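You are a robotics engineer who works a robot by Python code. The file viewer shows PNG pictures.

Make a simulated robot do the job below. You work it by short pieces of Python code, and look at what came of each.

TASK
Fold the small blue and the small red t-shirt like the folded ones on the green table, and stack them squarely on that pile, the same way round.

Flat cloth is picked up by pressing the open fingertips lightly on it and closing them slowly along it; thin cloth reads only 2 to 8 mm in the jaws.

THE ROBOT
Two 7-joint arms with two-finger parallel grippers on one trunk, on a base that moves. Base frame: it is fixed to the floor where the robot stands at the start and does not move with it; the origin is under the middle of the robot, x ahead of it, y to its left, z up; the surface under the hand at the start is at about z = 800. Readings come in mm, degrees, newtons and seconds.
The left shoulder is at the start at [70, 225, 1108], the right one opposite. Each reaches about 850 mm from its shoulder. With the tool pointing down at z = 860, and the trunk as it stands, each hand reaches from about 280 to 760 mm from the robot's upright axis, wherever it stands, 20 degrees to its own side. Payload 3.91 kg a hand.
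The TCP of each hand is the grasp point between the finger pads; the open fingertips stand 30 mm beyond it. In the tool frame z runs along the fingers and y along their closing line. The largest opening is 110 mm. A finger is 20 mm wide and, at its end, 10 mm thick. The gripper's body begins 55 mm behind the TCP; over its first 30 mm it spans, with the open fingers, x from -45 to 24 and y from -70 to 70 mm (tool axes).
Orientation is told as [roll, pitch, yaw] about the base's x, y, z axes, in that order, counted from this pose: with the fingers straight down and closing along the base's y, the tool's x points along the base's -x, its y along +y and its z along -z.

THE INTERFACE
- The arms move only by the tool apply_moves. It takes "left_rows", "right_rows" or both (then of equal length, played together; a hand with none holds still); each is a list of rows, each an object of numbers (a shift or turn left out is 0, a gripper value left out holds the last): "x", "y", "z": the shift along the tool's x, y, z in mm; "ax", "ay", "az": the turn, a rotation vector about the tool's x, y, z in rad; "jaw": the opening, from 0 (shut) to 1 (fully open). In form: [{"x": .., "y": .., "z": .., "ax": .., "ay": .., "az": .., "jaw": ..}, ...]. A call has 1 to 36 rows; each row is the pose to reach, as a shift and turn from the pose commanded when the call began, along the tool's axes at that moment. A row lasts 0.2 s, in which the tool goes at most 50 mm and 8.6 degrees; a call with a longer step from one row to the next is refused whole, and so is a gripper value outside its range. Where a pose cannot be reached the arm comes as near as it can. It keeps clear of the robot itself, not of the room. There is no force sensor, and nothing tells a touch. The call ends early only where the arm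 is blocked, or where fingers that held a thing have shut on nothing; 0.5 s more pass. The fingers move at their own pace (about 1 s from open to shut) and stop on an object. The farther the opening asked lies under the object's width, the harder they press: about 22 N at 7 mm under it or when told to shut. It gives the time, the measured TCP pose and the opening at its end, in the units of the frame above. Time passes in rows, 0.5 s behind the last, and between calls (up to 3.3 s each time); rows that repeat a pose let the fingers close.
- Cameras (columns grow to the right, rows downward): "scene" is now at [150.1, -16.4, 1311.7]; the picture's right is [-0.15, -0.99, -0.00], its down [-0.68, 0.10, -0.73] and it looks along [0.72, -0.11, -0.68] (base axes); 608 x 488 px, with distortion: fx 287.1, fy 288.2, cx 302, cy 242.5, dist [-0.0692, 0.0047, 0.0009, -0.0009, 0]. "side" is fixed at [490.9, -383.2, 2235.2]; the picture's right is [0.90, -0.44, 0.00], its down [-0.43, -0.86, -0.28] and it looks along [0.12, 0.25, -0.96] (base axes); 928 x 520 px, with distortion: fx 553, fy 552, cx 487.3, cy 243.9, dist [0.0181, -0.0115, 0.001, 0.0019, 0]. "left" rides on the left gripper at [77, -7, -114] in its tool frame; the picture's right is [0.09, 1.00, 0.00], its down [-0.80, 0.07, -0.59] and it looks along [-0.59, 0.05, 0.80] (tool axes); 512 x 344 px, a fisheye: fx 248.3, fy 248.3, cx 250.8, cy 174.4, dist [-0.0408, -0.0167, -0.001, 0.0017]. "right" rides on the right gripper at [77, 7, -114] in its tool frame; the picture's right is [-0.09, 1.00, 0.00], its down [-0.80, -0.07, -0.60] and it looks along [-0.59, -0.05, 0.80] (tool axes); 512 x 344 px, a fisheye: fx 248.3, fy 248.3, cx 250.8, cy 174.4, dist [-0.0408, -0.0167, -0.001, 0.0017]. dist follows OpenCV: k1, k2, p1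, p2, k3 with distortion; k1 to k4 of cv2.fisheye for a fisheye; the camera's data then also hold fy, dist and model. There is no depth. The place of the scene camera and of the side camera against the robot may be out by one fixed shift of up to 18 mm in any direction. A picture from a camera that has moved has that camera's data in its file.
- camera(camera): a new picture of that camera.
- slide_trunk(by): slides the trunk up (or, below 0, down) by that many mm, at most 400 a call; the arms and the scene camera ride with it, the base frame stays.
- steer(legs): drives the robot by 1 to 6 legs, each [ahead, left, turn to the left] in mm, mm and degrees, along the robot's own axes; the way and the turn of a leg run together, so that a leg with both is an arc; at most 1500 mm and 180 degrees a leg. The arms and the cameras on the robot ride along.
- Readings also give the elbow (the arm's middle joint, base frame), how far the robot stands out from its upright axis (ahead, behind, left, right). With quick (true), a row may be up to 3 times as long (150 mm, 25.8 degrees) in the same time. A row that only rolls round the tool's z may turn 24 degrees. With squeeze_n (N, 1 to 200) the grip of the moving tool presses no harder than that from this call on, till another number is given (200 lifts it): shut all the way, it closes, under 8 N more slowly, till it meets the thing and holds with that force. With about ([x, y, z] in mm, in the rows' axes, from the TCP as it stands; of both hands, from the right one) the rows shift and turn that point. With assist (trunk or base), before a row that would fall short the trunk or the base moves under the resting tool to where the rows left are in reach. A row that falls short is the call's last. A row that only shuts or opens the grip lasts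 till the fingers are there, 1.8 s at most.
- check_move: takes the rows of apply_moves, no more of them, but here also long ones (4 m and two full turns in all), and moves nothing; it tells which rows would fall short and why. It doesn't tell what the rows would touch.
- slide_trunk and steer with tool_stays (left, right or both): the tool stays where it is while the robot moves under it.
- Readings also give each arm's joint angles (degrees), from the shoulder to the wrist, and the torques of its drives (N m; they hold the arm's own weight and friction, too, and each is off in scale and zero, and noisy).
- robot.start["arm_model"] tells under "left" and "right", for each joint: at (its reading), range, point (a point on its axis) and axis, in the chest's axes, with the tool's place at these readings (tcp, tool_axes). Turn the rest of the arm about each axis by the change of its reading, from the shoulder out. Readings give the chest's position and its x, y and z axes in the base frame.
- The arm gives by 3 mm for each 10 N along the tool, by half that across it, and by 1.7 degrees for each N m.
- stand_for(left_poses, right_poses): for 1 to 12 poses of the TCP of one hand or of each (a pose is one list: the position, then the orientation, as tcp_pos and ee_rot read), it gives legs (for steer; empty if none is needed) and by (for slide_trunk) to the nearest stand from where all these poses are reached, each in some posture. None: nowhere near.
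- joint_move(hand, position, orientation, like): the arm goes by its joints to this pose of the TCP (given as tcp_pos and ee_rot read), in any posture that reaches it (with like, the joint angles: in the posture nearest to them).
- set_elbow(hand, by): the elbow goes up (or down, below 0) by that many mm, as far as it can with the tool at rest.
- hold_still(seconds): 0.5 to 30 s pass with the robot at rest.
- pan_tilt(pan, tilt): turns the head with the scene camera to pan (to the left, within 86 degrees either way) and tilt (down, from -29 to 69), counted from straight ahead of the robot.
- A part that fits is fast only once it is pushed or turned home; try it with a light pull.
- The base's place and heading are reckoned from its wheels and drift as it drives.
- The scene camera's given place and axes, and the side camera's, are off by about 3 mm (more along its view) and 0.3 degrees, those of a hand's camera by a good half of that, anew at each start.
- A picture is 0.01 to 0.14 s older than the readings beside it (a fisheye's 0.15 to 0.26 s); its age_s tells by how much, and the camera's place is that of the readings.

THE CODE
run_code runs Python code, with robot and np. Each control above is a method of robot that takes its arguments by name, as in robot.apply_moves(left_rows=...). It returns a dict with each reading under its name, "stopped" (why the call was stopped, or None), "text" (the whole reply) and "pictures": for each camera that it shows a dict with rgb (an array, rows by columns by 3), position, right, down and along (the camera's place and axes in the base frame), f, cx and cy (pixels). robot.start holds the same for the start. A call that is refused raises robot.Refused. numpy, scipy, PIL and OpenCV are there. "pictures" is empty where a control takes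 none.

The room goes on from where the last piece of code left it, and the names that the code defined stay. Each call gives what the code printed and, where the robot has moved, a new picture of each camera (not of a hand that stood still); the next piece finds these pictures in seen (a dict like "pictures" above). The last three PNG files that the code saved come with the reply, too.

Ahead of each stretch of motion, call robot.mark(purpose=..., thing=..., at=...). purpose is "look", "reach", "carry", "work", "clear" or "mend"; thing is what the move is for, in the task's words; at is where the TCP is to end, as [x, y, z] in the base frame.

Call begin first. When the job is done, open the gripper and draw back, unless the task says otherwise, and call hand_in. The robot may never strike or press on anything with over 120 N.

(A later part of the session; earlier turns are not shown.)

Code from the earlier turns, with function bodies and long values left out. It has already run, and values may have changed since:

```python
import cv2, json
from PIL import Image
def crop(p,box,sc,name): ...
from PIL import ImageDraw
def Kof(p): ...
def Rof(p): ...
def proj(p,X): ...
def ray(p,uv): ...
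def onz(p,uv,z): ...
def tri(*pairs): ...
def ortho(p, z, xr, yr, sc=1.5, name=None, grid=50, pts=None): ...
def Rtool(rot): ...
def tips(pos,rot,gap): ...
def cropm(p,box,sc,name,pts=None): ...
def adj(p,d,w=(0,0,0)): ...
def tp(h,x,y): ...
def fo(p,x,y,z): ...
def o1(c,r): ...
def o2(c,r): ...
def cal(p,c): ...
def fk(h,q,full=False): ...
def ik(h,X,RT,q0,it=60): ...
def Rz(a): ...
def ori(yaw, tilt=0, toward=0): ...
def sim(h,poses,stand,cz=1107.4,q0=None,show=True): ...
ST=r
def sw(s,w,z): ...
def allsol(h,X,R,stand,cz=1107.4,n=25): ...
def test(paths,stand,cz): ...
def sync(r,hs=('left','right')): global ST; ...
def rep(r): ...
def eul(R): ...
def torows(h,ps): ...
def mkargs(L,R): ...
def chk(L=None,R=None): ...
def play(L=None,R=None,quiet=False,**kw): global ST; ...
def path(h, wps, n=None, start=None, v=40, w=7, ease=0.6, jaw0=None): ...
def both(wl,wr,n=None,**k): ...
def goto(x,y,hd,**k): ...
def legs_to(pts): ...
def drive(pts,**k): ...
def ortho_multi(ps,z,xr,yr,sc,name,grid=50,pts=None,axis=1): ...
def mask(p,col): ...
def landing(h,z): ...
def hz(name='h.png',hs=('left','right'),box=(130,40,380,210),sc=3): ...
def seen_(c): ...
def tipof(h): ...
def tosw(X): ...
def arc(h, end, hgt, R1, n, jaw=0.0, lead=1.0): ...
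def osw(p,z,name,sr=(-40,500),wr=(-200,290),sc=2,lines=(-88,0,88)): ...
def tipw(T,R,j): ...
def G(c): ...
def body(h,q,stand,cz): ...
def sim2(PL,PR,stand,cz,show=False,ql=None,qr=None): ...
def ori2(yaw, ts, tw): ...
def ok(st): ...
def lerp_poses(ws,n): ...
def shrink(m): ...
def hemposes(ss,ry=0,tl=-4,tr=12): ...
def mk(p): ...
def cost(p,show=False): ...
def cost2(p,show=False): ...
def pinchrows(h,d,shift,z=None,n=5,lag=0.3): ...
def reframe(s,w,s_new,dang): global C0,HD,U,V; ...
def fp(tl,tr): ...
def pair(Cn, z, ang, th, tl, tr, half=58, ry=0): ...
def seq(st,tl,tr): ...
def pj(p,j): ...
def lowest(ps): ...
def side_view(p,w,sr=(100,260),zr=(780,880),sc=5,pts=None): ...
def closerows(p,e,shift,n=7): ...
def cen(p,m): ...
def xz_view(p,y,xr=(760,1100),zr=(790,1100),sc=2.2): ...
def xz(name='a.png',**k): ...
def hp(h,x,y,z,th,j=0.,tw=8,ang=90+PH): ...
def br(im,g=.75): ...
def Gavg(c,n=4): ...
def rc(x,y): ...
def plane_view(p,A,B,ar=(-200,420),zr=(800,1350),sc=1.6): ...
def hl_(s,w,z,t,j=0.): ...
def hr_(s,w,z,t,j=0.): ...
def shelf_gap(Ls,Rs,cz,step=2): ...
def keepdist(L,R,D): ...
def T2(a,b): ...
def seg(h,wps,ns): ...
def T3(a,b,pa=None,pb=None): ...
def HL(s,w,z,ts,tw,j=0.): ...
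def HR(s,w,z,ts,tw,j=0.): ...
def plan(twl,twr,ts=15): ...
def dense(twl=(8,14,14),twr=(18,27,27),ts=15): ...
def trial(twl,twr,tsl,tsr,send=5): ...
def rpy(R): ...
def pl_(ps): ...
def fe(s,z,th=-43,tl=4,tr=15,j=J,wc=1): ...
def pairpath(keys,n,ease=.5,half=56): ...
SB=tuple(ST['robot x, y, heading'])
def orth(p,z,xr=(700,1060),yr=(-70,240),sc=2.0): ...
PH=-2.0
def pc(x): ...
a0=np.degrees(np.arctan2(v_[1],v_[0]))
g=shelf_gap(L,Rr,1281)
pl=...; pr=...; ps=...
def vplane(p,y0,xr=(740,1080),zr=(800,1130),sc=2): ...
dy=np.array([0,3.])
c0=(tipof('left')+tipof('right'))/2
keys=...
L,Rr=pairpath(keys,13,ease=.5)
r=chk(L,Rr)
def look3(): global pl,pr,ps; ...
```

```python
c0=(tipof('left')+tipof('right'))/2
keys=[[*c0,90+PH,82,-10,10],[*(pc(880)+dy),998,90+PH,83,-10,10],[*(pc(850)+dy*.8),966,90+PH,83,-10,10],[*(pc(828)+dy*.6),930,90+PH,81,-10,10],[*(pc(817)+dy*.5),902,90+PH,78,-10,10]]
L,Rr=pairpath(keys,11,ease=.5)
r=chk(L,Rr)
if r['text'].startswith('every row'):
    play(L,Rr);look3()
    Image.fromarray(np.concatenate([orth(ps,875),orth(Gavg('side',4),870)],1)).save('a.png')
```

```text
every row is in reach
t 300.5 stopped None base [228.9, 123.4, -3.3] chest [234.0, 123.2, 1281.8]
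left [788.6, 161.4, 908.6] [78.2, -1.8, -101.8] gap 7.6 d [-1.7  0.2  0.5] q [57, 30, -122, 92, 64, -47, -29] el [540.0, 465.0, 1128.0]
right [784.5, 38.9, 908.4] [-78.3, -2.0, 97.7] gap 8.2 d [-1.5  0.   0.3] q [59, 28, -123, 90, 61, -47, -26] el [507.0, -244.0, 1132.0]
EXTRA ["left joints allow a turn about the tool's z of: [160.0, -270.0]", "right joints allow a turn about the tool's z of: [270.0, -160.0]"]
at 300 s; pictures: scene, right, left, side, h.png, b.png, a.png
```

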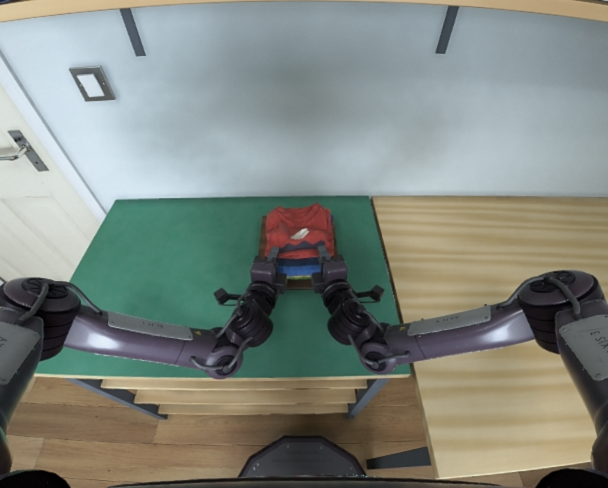

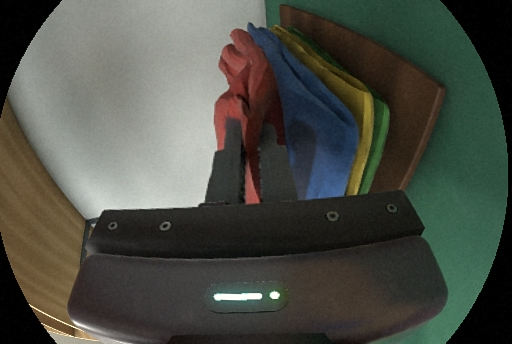

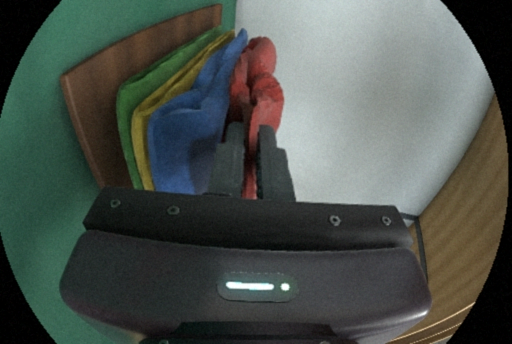

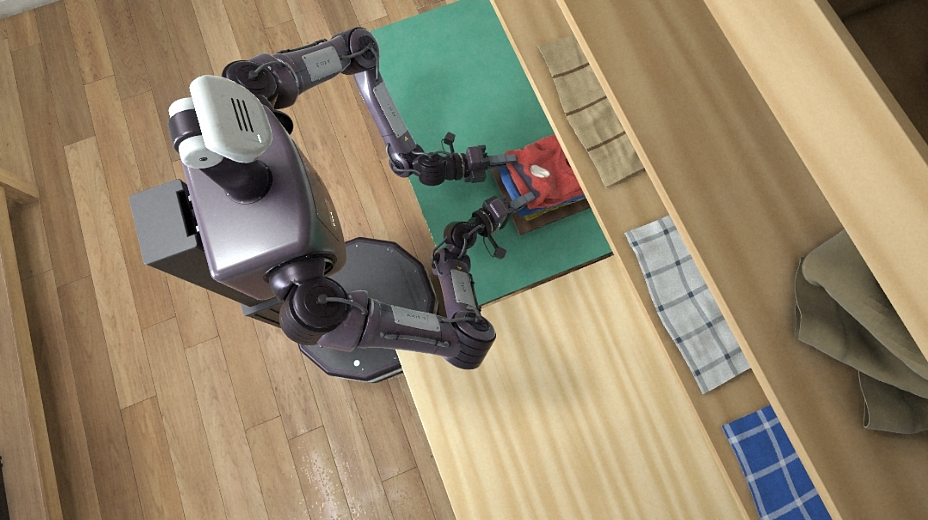

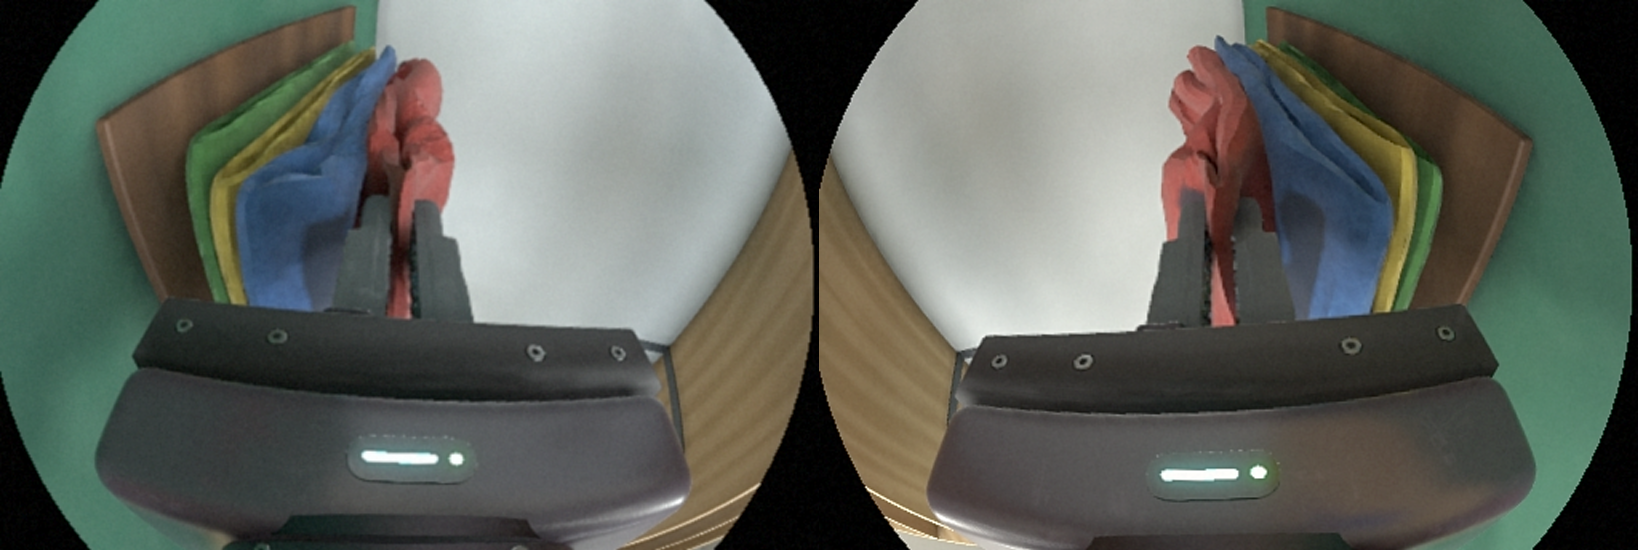

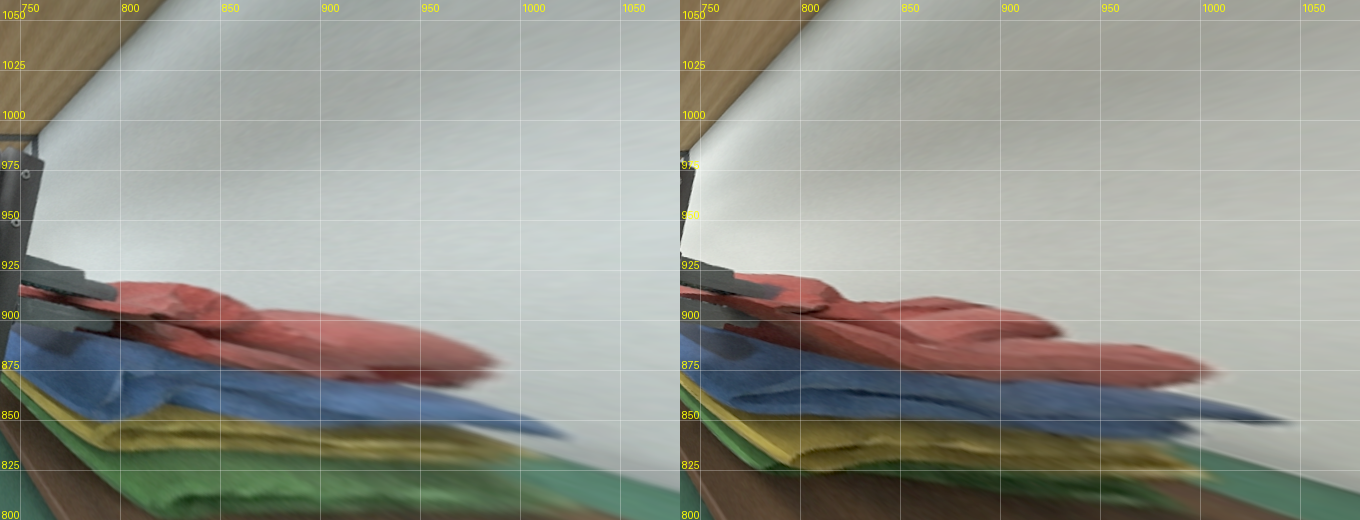

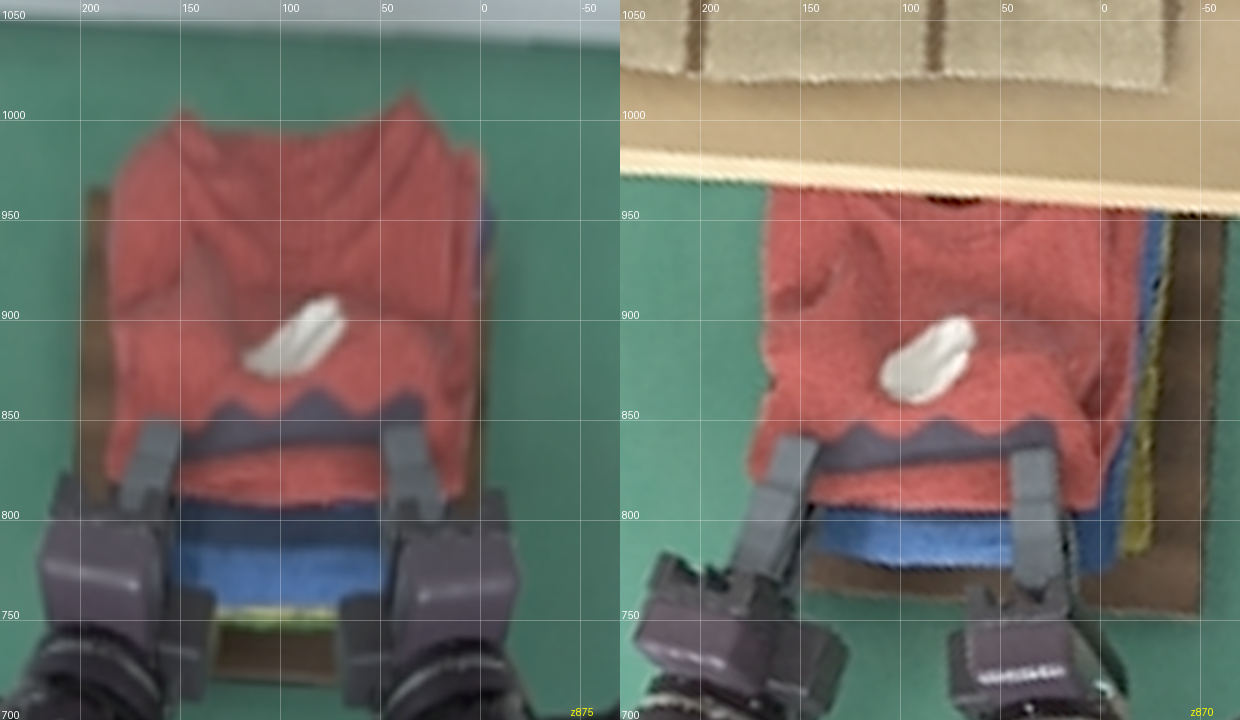

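```python
c0=(tipof('left')+tipof('right'))/2
keys=[[*c0,90+PH,78,-10,10],[*(pc(809)+dy*.3),888,90+PH,76,-10,10],[*(pc(805)),877,90+PH,74,-10,10]]
L,Rr=pairpath(keys,5,ease=.5)
r=chk(L,Rr)
if r['text'].startswith('every row'):
    play(L,Rr);look3()
    Image.fromarray(np.concatenate([orth(ps,880),orth(Gavg('side',4),870)],1)).save('a.png')
```

```text
every row is in reach
t 301.8 stopped None base [229.0, 123.4, -3.3] chest [233.9, 123.3, 1281.8]
left [777.4, 160.3, 885.9] [74.3, -2.8, -101.6] gap 7.6 d [-1.4  0.2  0.8] q [55, 30, -120, 92, 60, -48, -26] el [535.0, 467.0, 1121.0]
right [772.8, 37.7, 885.4] [-74.5, -2.8, 97.5] gap 8.2 d [-1.7 -0.1  0.3] q [57, 29, -122, 91, 58, -47, -23] el [500.0, -247.0, 1126.0]
EXTRA ["left joints allow a turn about the tool's z of: [170.0, -270.0]", "right joints allow a turn about the tool's z of: [270.0, -170.0]"]
at 305 s; pictures: scene, right, left, side, h.png, b.png, a.png
```

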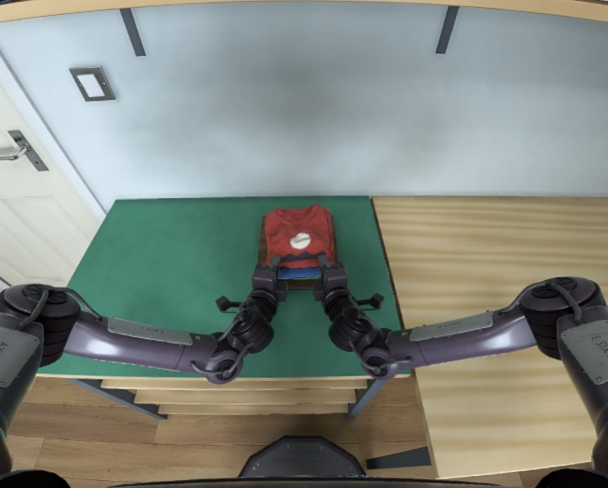

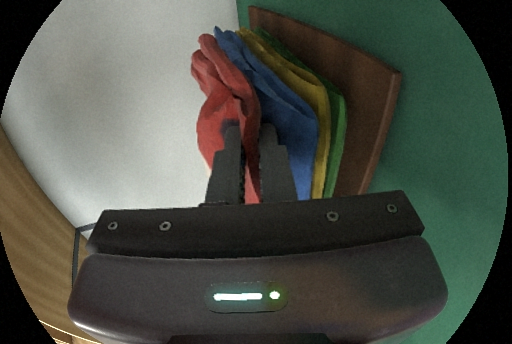

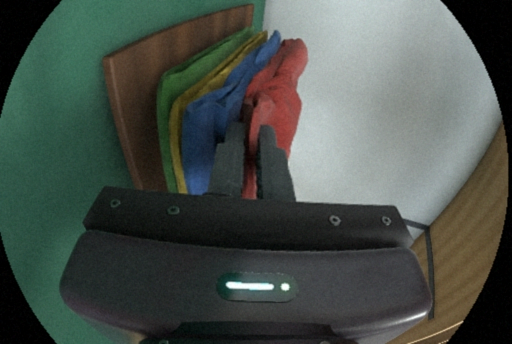

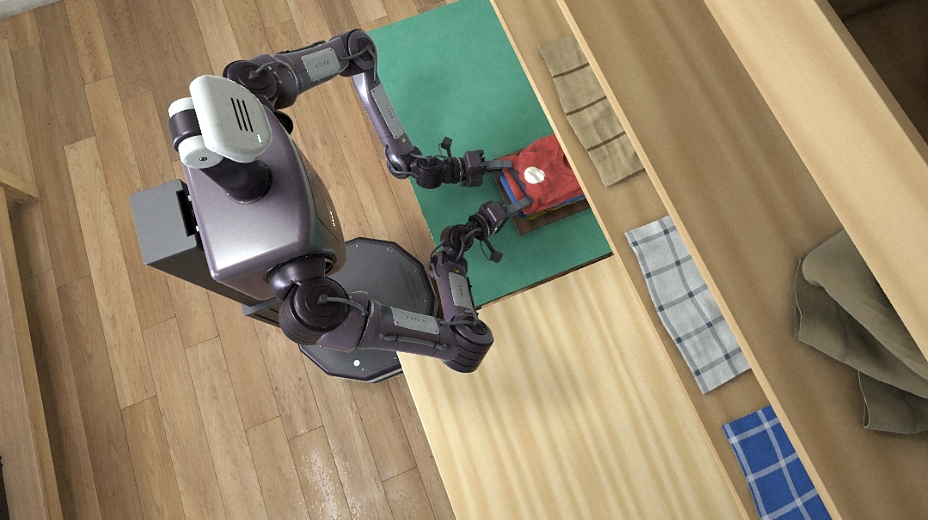

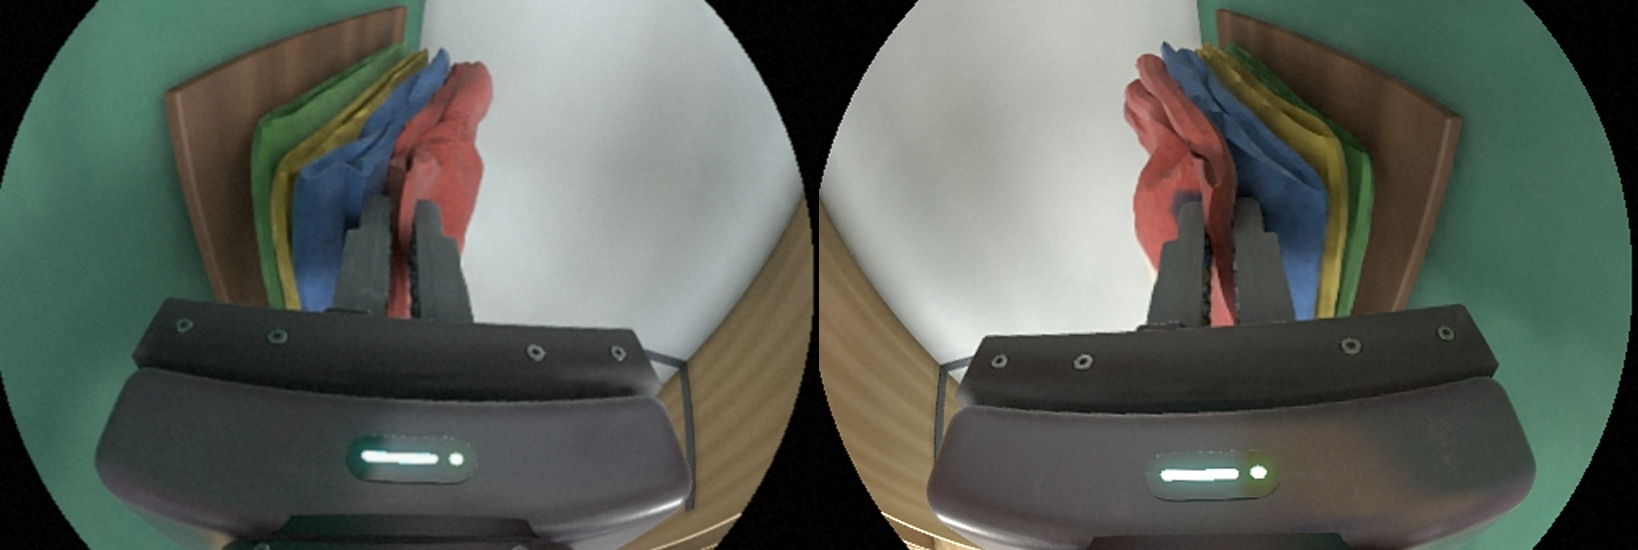

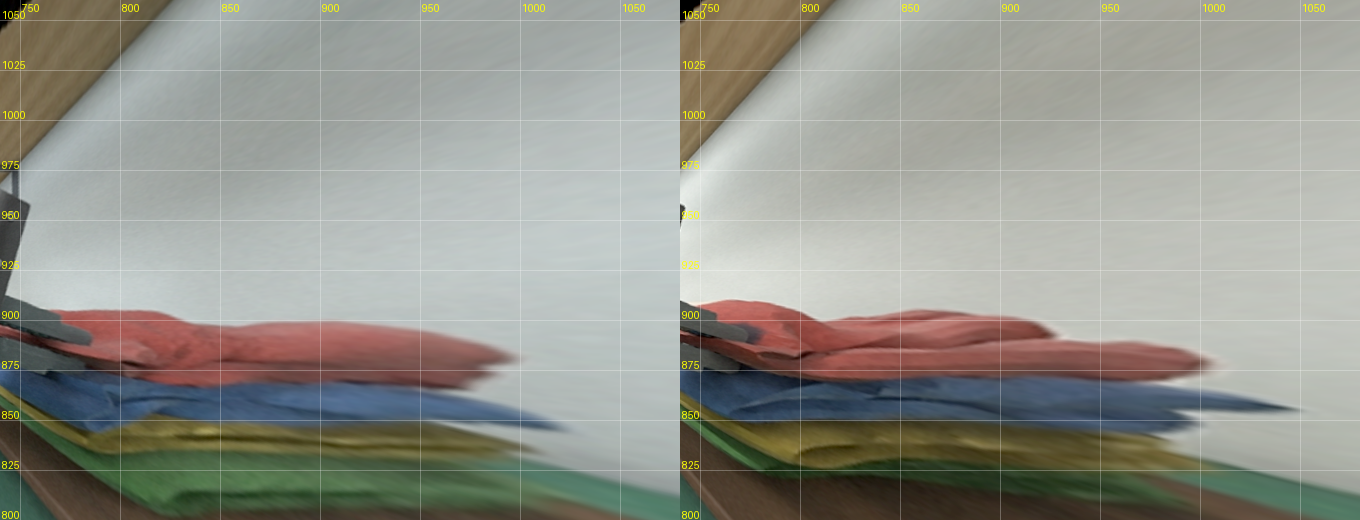

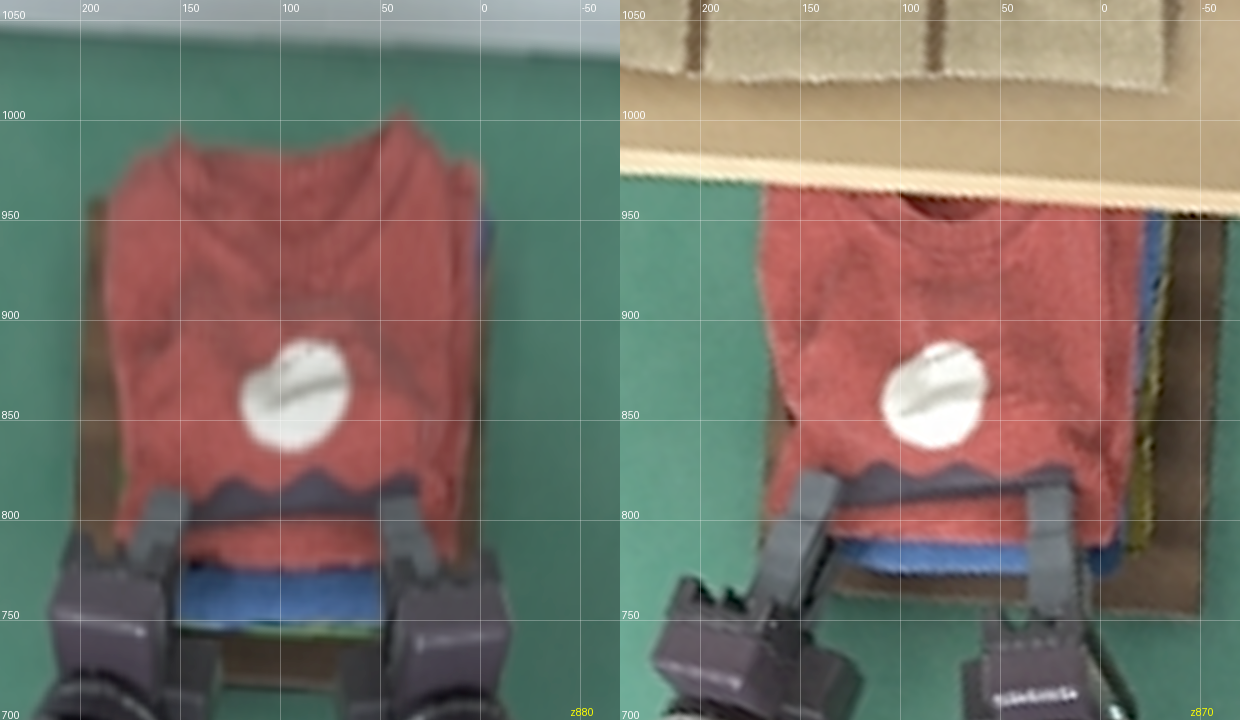

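```python
def pp(x,z,th,j,half=56):
    a,b=pair(pc(x),z,90+PH,th,-10,10,half);return pj(a,j),pj(b,j)
seq=[pp(805.5,878,74,.14),pp(806,880,74,.19),pp(806,882,74,.24),pp(805,883,74,.27),pp(800,883,74,.27),pp(790,883,74,.27),pp(777,883,74,.27),pp(760,884,73,.27),pp(738,888,71,.27),pp(715,898,67,.27,60),pp(700,912,63,.27,66)]
L=[a for a,b in seq];Rr=[b for a,b in seq]
r=chk(L,Rr);print(np.round(lowest(L)))
if r['text'].startswith('every row'):
    robot.mark(purpose="clear",thing="folded small red t-shirt on the pile",at=[float(v) for v in L[-1][0]])
    play(L,Rr);look3()
    Image.fromarray(np.concatenate([orth(ps,885),orth(Gavg('side',4),870)],1)).save('a.png')
```

```text
every row is in reach
[860. 860. 859. 859. 859. 859. 859. 860. 864. 874. 889.]
t 311.8 stopped None base [229.0, 123.4, -3.3] chest [233.0, 123.2, 1280.6]
left [674.6, 173.5, 926.2] [63.6, -4.2, -101.0] gap 29.4 d [-1.6 -0.2  0.8] q [48, 40, -115, 118, 70, -54, -49] el [494.0, 514.0, 1112.0]
right [669.4, 31.0, 926.2] [-63.5, -4.4, 97.0] gap 30.0 d [-1.8 -0.4  0.8] q [54, 40, -120, 118, 66, -55, -42] el [464.0, -295.0, 1130.0]
EXTRA ["left joints allow a turn about the tool's z of: [140.0, -270.0]", "right joints allow a turn about the tool's z of: [270.0, -150.0]"]
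at 312 s; pictures: scene, right, left, side, h.png, b.png, a.png
```

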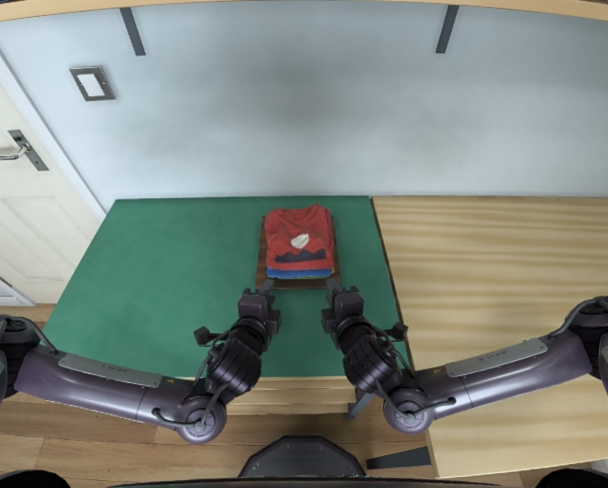

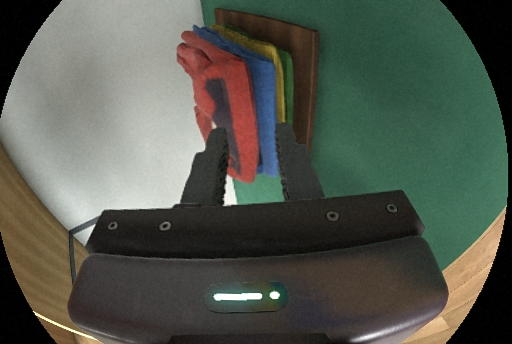

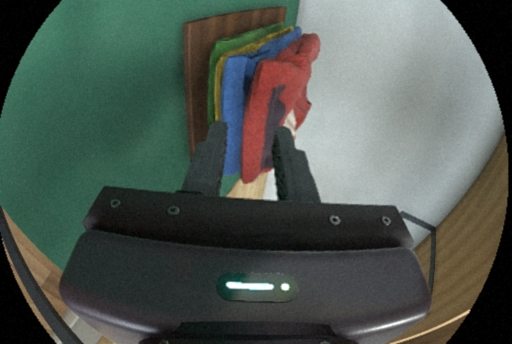

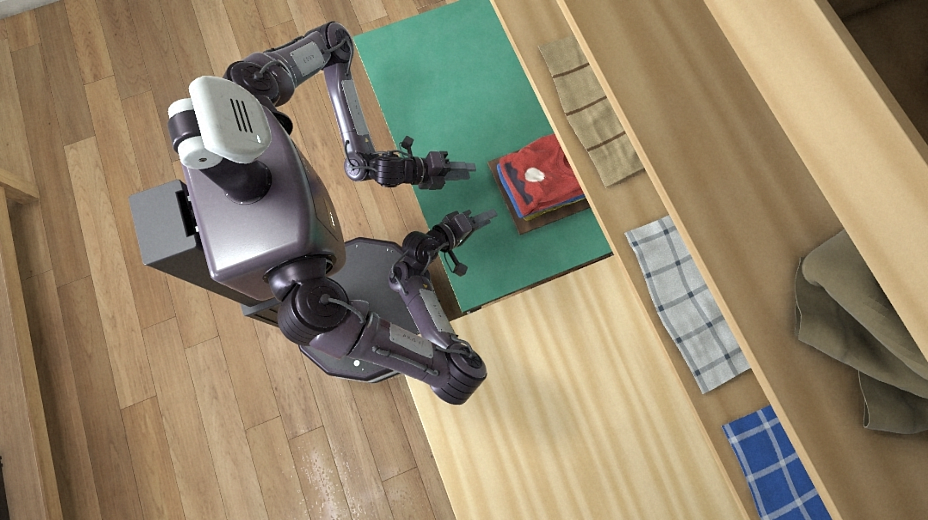

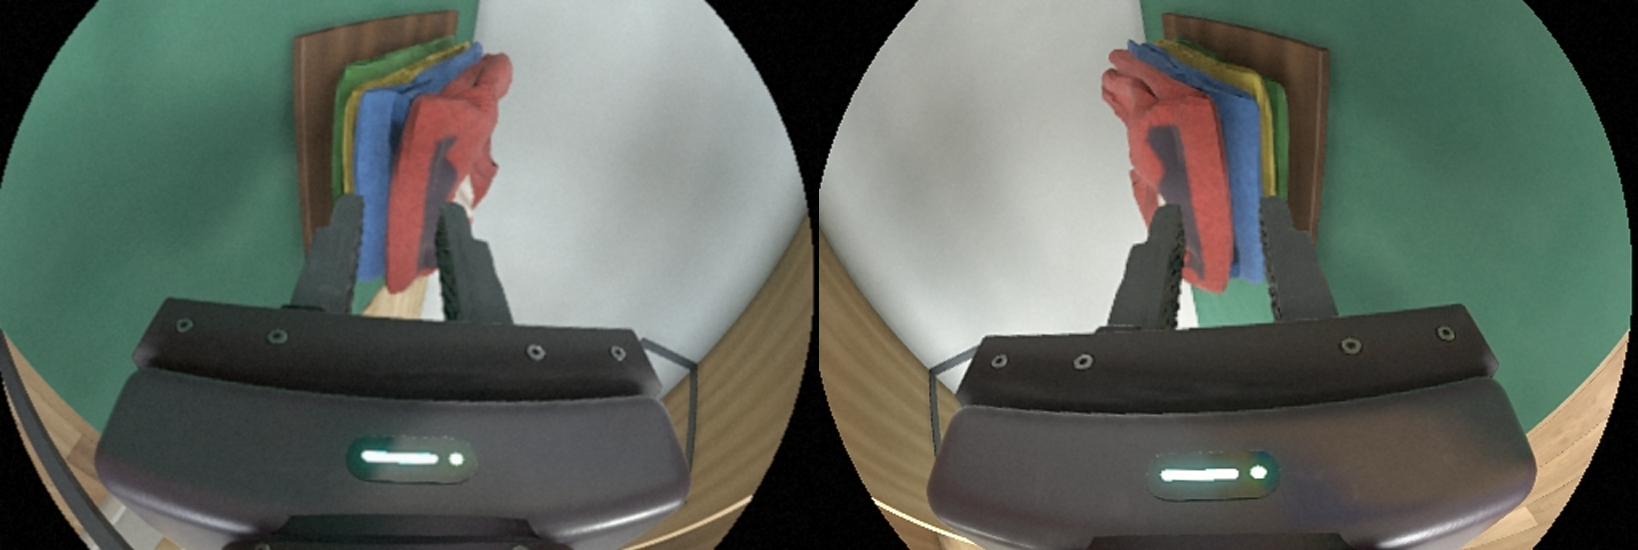

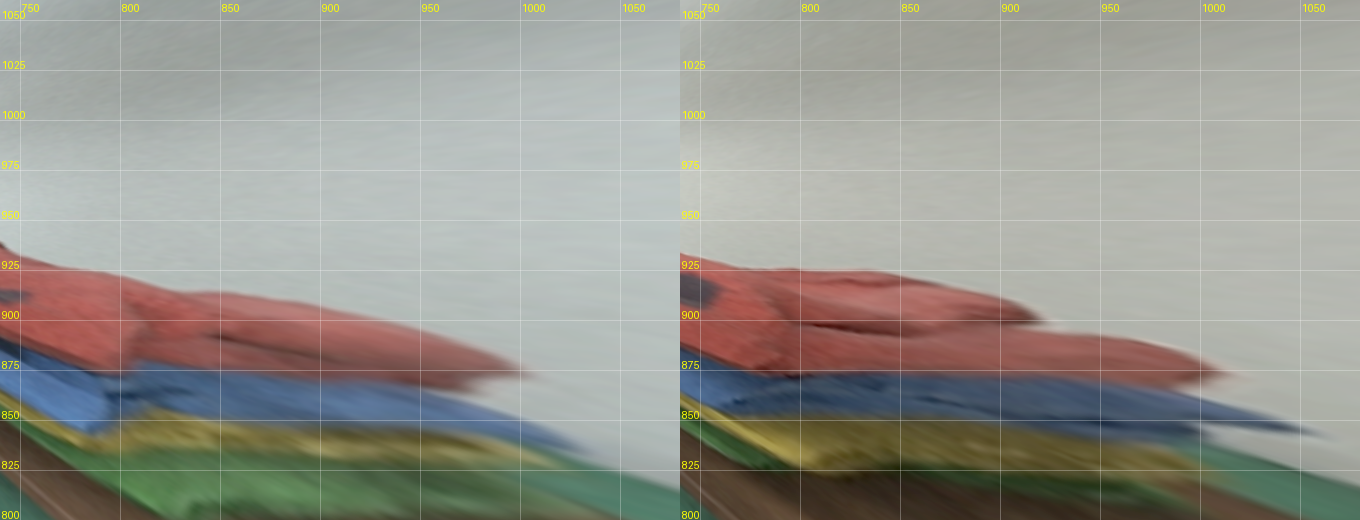

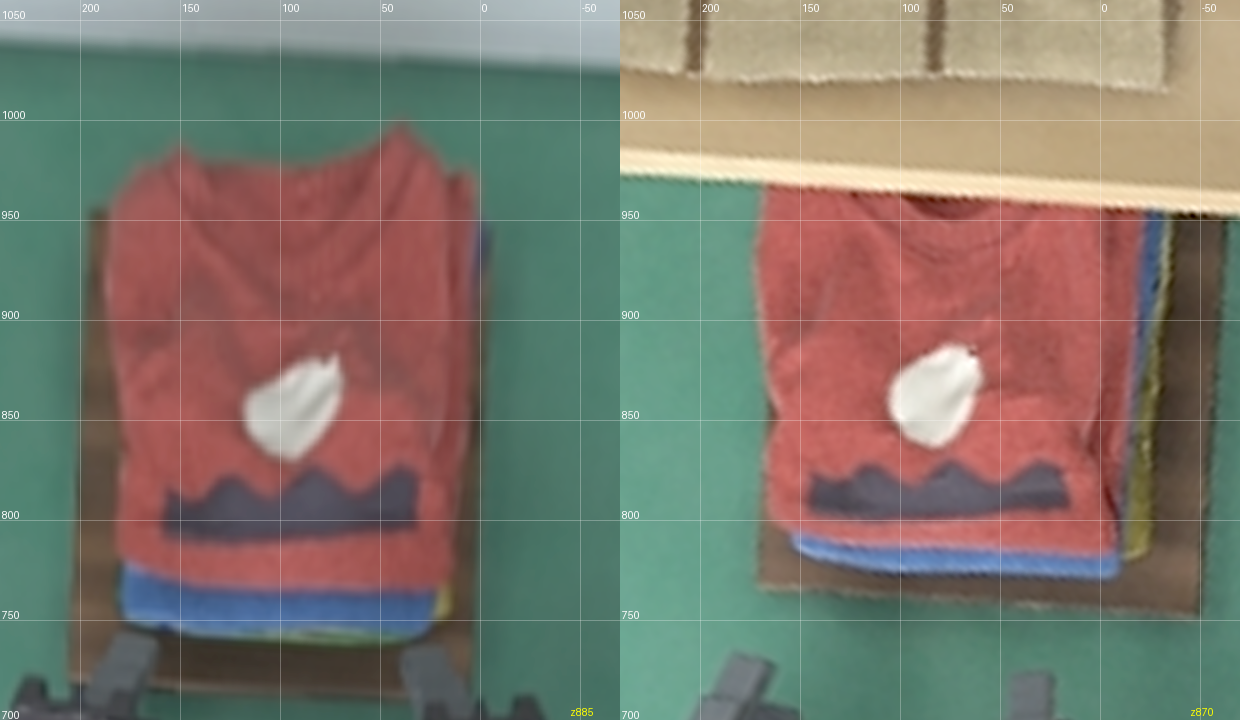

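```python
pl=Gavg('left',5);pr=Gavg('right',5);ps=Gavg('scene',6);pd=Gavg('side',6)
def upr(p,box,sc,k):
    im=p['rgb'][box[1]:box[3],box[0]:box[2]];im=(255*(im/255.)**.75).astype(np.uint8)
    return Image.fromarray(im).resize((im.shape[1]*sc,im.shape[0]*sc),Image.BICUBIC).rotate(k,expand=True)
A=upr(pl,(180,0,340,200),5,90);B=upr(pr,(160,0,320,200),5,-90)
A.save('h.png');B.save('b.png')
cropm(ps,(250,195,350,295),9,'a.png')
print(pl['position'],pr['position'])
```

```text
[587.5 272.1 965.4] [574.8 -62.2 965. ]
at 312 s; pictures: h.png, b.png, a.png
```

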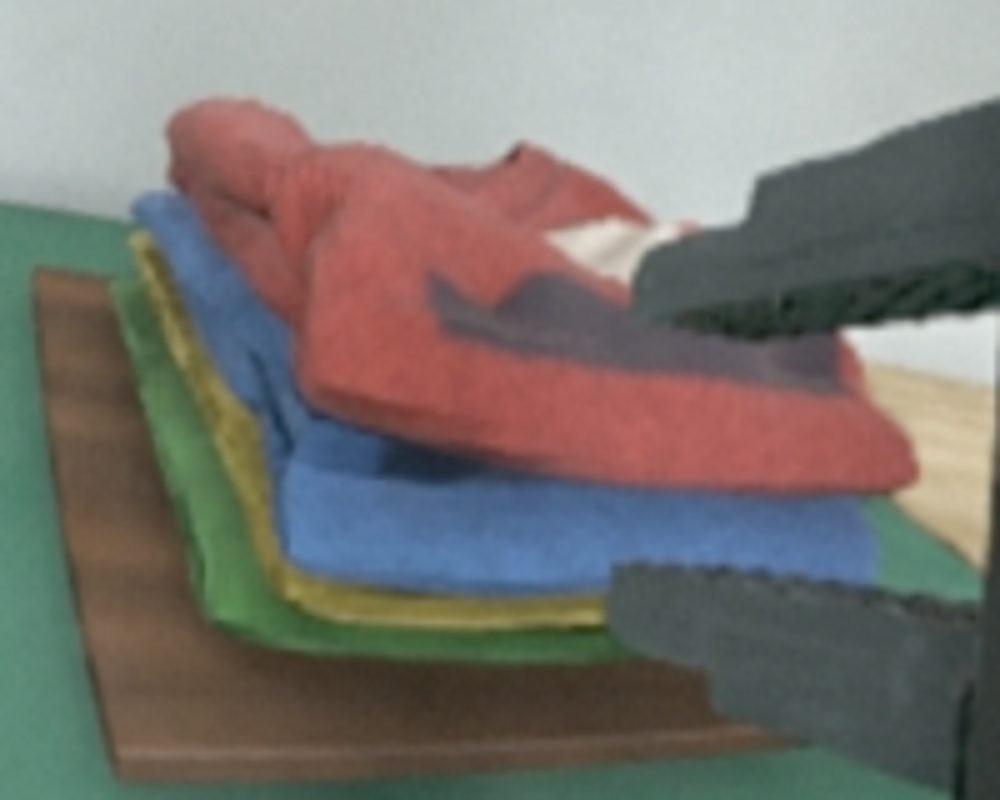

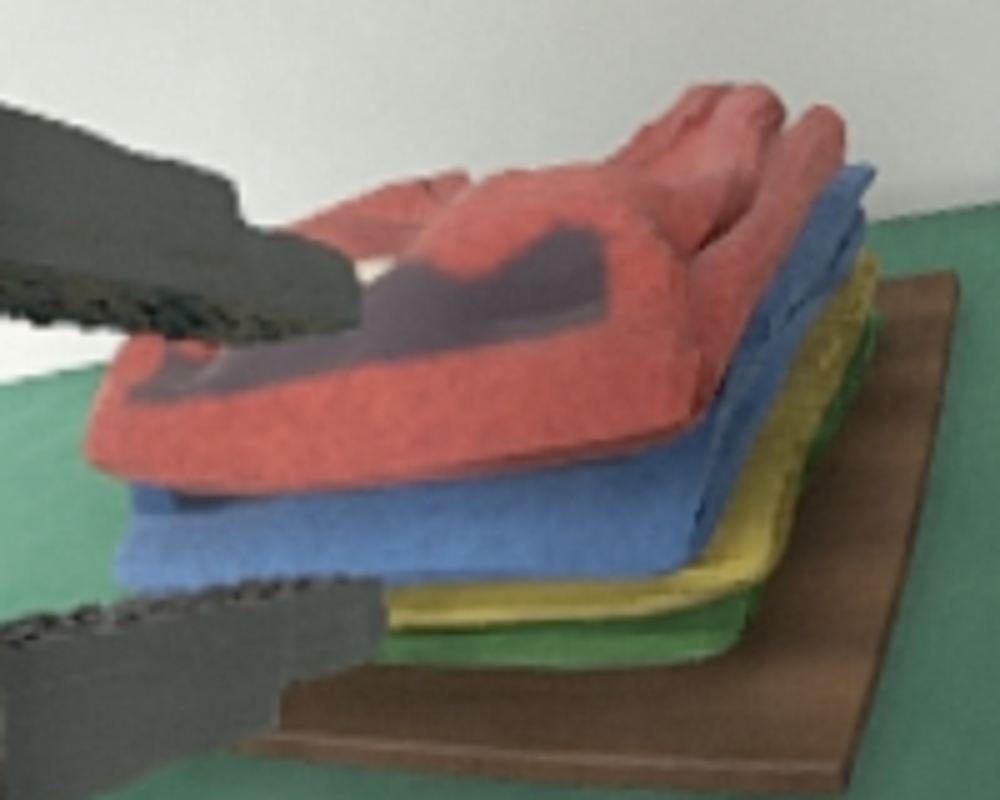

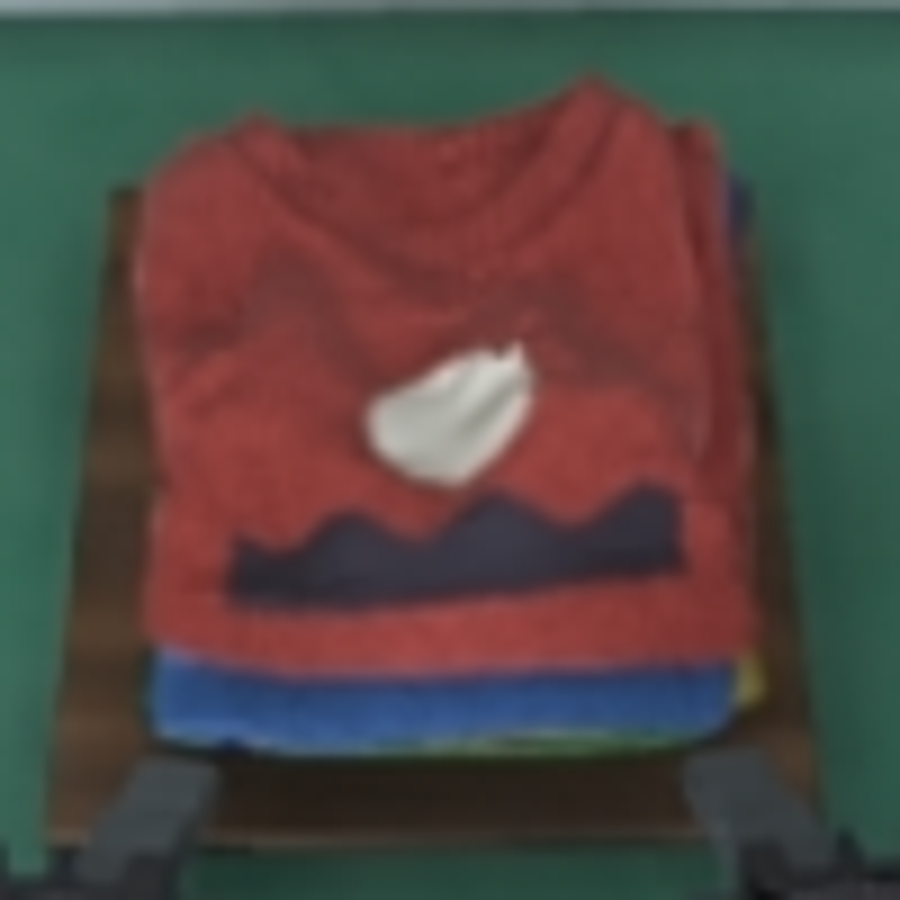

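```python
fl=lambda X,Y:(pl,(340-Y/5,X/5));fr=lambda X,Y:(pr,(160+Y/5,200-X/5));fs=lambda X,Y:(ps,(250+X/9,195+Y/9))
for n,a in[('band L top',(fl(432,270),fs(235,538))),('band L peak',(fl(545,272),fs(345,512))),('band R peak',(fr(565,222),fs(655,485))),('band mid peak',(fr(410,262),fs(495,490))),
 ('moon left',(fl(545,235),fs(368,415))),('moon spike',(fl(690,225),fs(520,345))),('R collar tip',(fl(522,143),fs(592,72))),('L collar tip',(fr(455,172),fs(255,112))),
 ('L shoulder top',(fl(225,98),fs(190,190))),('R shoulder top',(fr(745,85),fs(640,150))),('R ridge',(fr(560,168),fs(590,385))),('L ridge',(fl(360,145),fs(240,350))),
 ('fold L',(fl(315,400),fs(150,635))),('fold R',(fr(690,415),fs(755,650))),('blue fold L',(fl(288,555),fs(155,735))),('blue fold R',(fr(690,560),fs(728,725)))]:
    print(n,tri(*a))
```

```text
band L top (array([804.9, 156. , 898.3]), [1.7, 1.7])
band L peak (array([810.7, 125.5, 900.3]), [1.8, 1.8])
band R peak (array([808.5,  38.3, 907.3]), [0.9, 0.9])
band mid peak (array([812.8,  81.3, 904.2]), [1.9, 1.9])
moon left (array([838.3, 115.3, 903.9]), [2.0, 2.0])
moon spike (array([848.8,  69.5, 914.4]), [5.5, 5.5])
R collar tip (array([986.1,  41.2, 897.3]), [2.1, 2.1])
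L collar tip (array([978.5, 147.2, 892.6]), [1.4, 1.4])
L shoulder top (array([940.2, 170.9, 898.3]), [3.1, 3.1])
R shoulder top (array([945.2,  25.2, 902.6]), [4.0, 4.0])
R ridge (array([843.8,  51.7, 910.7]), [2.6, 2.6])
L ridge (array([865.2, 154.4, 907.9]), [2.4, 2.4])
fold L (array([790.6, 180.9, 874.1]), [1.1, 1.1])
fold R (array([775. ,  11.7, 875. ]), [1.6, 1.6])
blue fold L (array([777.4, 183.1, 846.2]), [2.8, 2.8])
blue fold R (array([769.8,  17.4, 847. ]), [2.3, 2.3])
at 312 s; pictures: none, as the robot has not moved
```

```python
def pq(x,z,th,j=0.,half=47,t=11):
    a,b=pair(pc(x),z,90+PH,th,-t,t,half);return pj(a,j),pj(b,j)
W=[pq(760,945,72,.1,56),pq(832,938,80,0.),pq(838,905,82,0.),pq(838,882,82,0.)]
L,Rr=both([w[0] for w in W],[w[1] for w in W],n=12,ease=.6)
L+=[L[-1]]*2;Rr+=[Rr[-1]]*2
W2=[pq(837,915,81,0.),pq(825,950,76,0.),pq(800,965,70,0.)]
L+=path('left',[w[0] for w in W2],n=6,start=L[-1]);Rr+=path('right',[w[1] for w in W2],n=6,start=Rr[-1])
r=chk(L,Rr);QL=ST['left_joint angles'];QR=ST['right_joint angles'];o=sim2(L,Rr,SB,1281);print(o)
def bodylow(p):
    X,R,_=p;c=np.array([X+R@[a,b,cz] for a in(-45,24) for b in(-70,70) for cz in(-55,-85)]);i=c[:,2].argmin();k=c[c[:,2]<c[:,2].min()+15]
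    return c[i,2].round(),k[:,0].max().round()
print([bodylow(p) for p in L])
```

```text
every row is in reach
[(0, 0, 78), (0, 0, 74), (0, 0, 70), (0, 0, 66), (0, 0, 61), (0, 0, 54), (0, 0, 48), (0, 0, 46), (0, 0, 46), (0, 0, 46), (0, 0, 46), (0, 0, 46), (0, 0, 46), (0, 0, 46), (0, 0, 46), (0, 0, 46), (0, 0, 46), (0, 0, 46), (0, 0, 46), (0, 0, 46)]
[(np.float64(890.0), np.float64(609.0)), (np.float64(896.0), np.float64(621.0)), (np.float64(901.0), np.float64(637.0)), (np.float64(904.0), np.float64(656.0)), (np.float64(901.0), np.float64(679.0)), (np.float64(896.0), np.float64(707.0)), (np.float64(890.0), np.float64(732.0)), (np.float64(882.0), np.float64(746.0)), (np.float64(863.0), np.float64(751.0)), (np.float64(845.0), np.float64(753.0)), (np.float64(832.0), np.float64(753.0)), (np.float64(824.0), np.float64(753.0)), (np.float64(824.0), np.float64(753.0)), (np.float64(824.0), np.float64(753.0)), (np.float64(836.0), np.float64(753.0)), (np.float64(855.0), np.float64(751.0)), (np.float64(882.0), np.float64(745.0)), (np.float64(905.0), np.float64(732.0)), (np.float64(919.0), np.float64(717.0)), (np.float64(926.0), np.float64(705.0))]
at 312 s; pictures: scene, side
```

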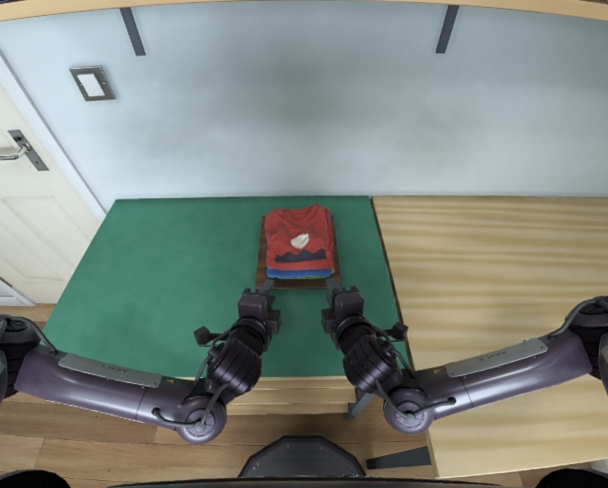

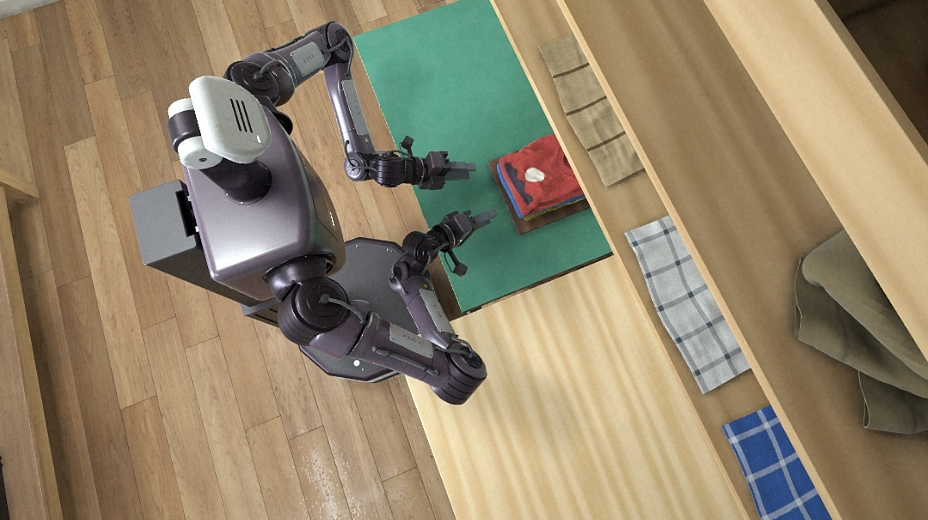

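```python
robot.mark(purpose="work",thing="press the folded small red t-shirt flat on the pile",at=[float(v) for v in L[11][0]])
play(L,Rr)
pl=Gavg('left',5);pr=Gavg('right',5);ps=Gavg('scene',6);pd=Gavg('side',6)
Image.fromarray(np.concatenate([cv2.resize((255*(q/255.)**.8).astype(np.uint8),None,fx=1.6,fy=1.6,interpolation=cv2.INTER_CUBIC) for q in(pl['rgb'],pr['rgb'])],1)).save('h.png')
Image.fromarray(np.concatenate([orth(ps,885),orth(pd,870)],1)).save('a.png')
Image.fromarray(np.concatenate([vplane(pl,180,zr=(800,1000)),vplane(pr,6,zr=(800,1000))],1)).save('b.png')
```

```text
t 316.3 stopped None base [228.9, 123.4, -3.3] chest [234.1, 123.2, 1281.4]
left [773.0, 151.9, 976.1] [70.6, -3.8, -102.3] gap 0.0 d [-1.2  0.1  1. ] q [54, 40, -104, 110, 48, -53, -34] el [516.0, 511.0, 1137.0]
right [769.0, 46.5, 976.1] [-70.3, -3.9, 98.2] gap 0.0 d [-1.5  0.1  1. ] q [60, 39, -109, 110, 44, -54, -27] el [485.0, -291.0, 1154.0]
EXTRA ["left joints allow a turn about the tool's z of: [200.0, -270.0]", "right joints allow a turn about the tool's z of: [270.0, -200.0]"]
at 316 s; pictures: scene, right, left, side, h.png, a.png, b.png
```

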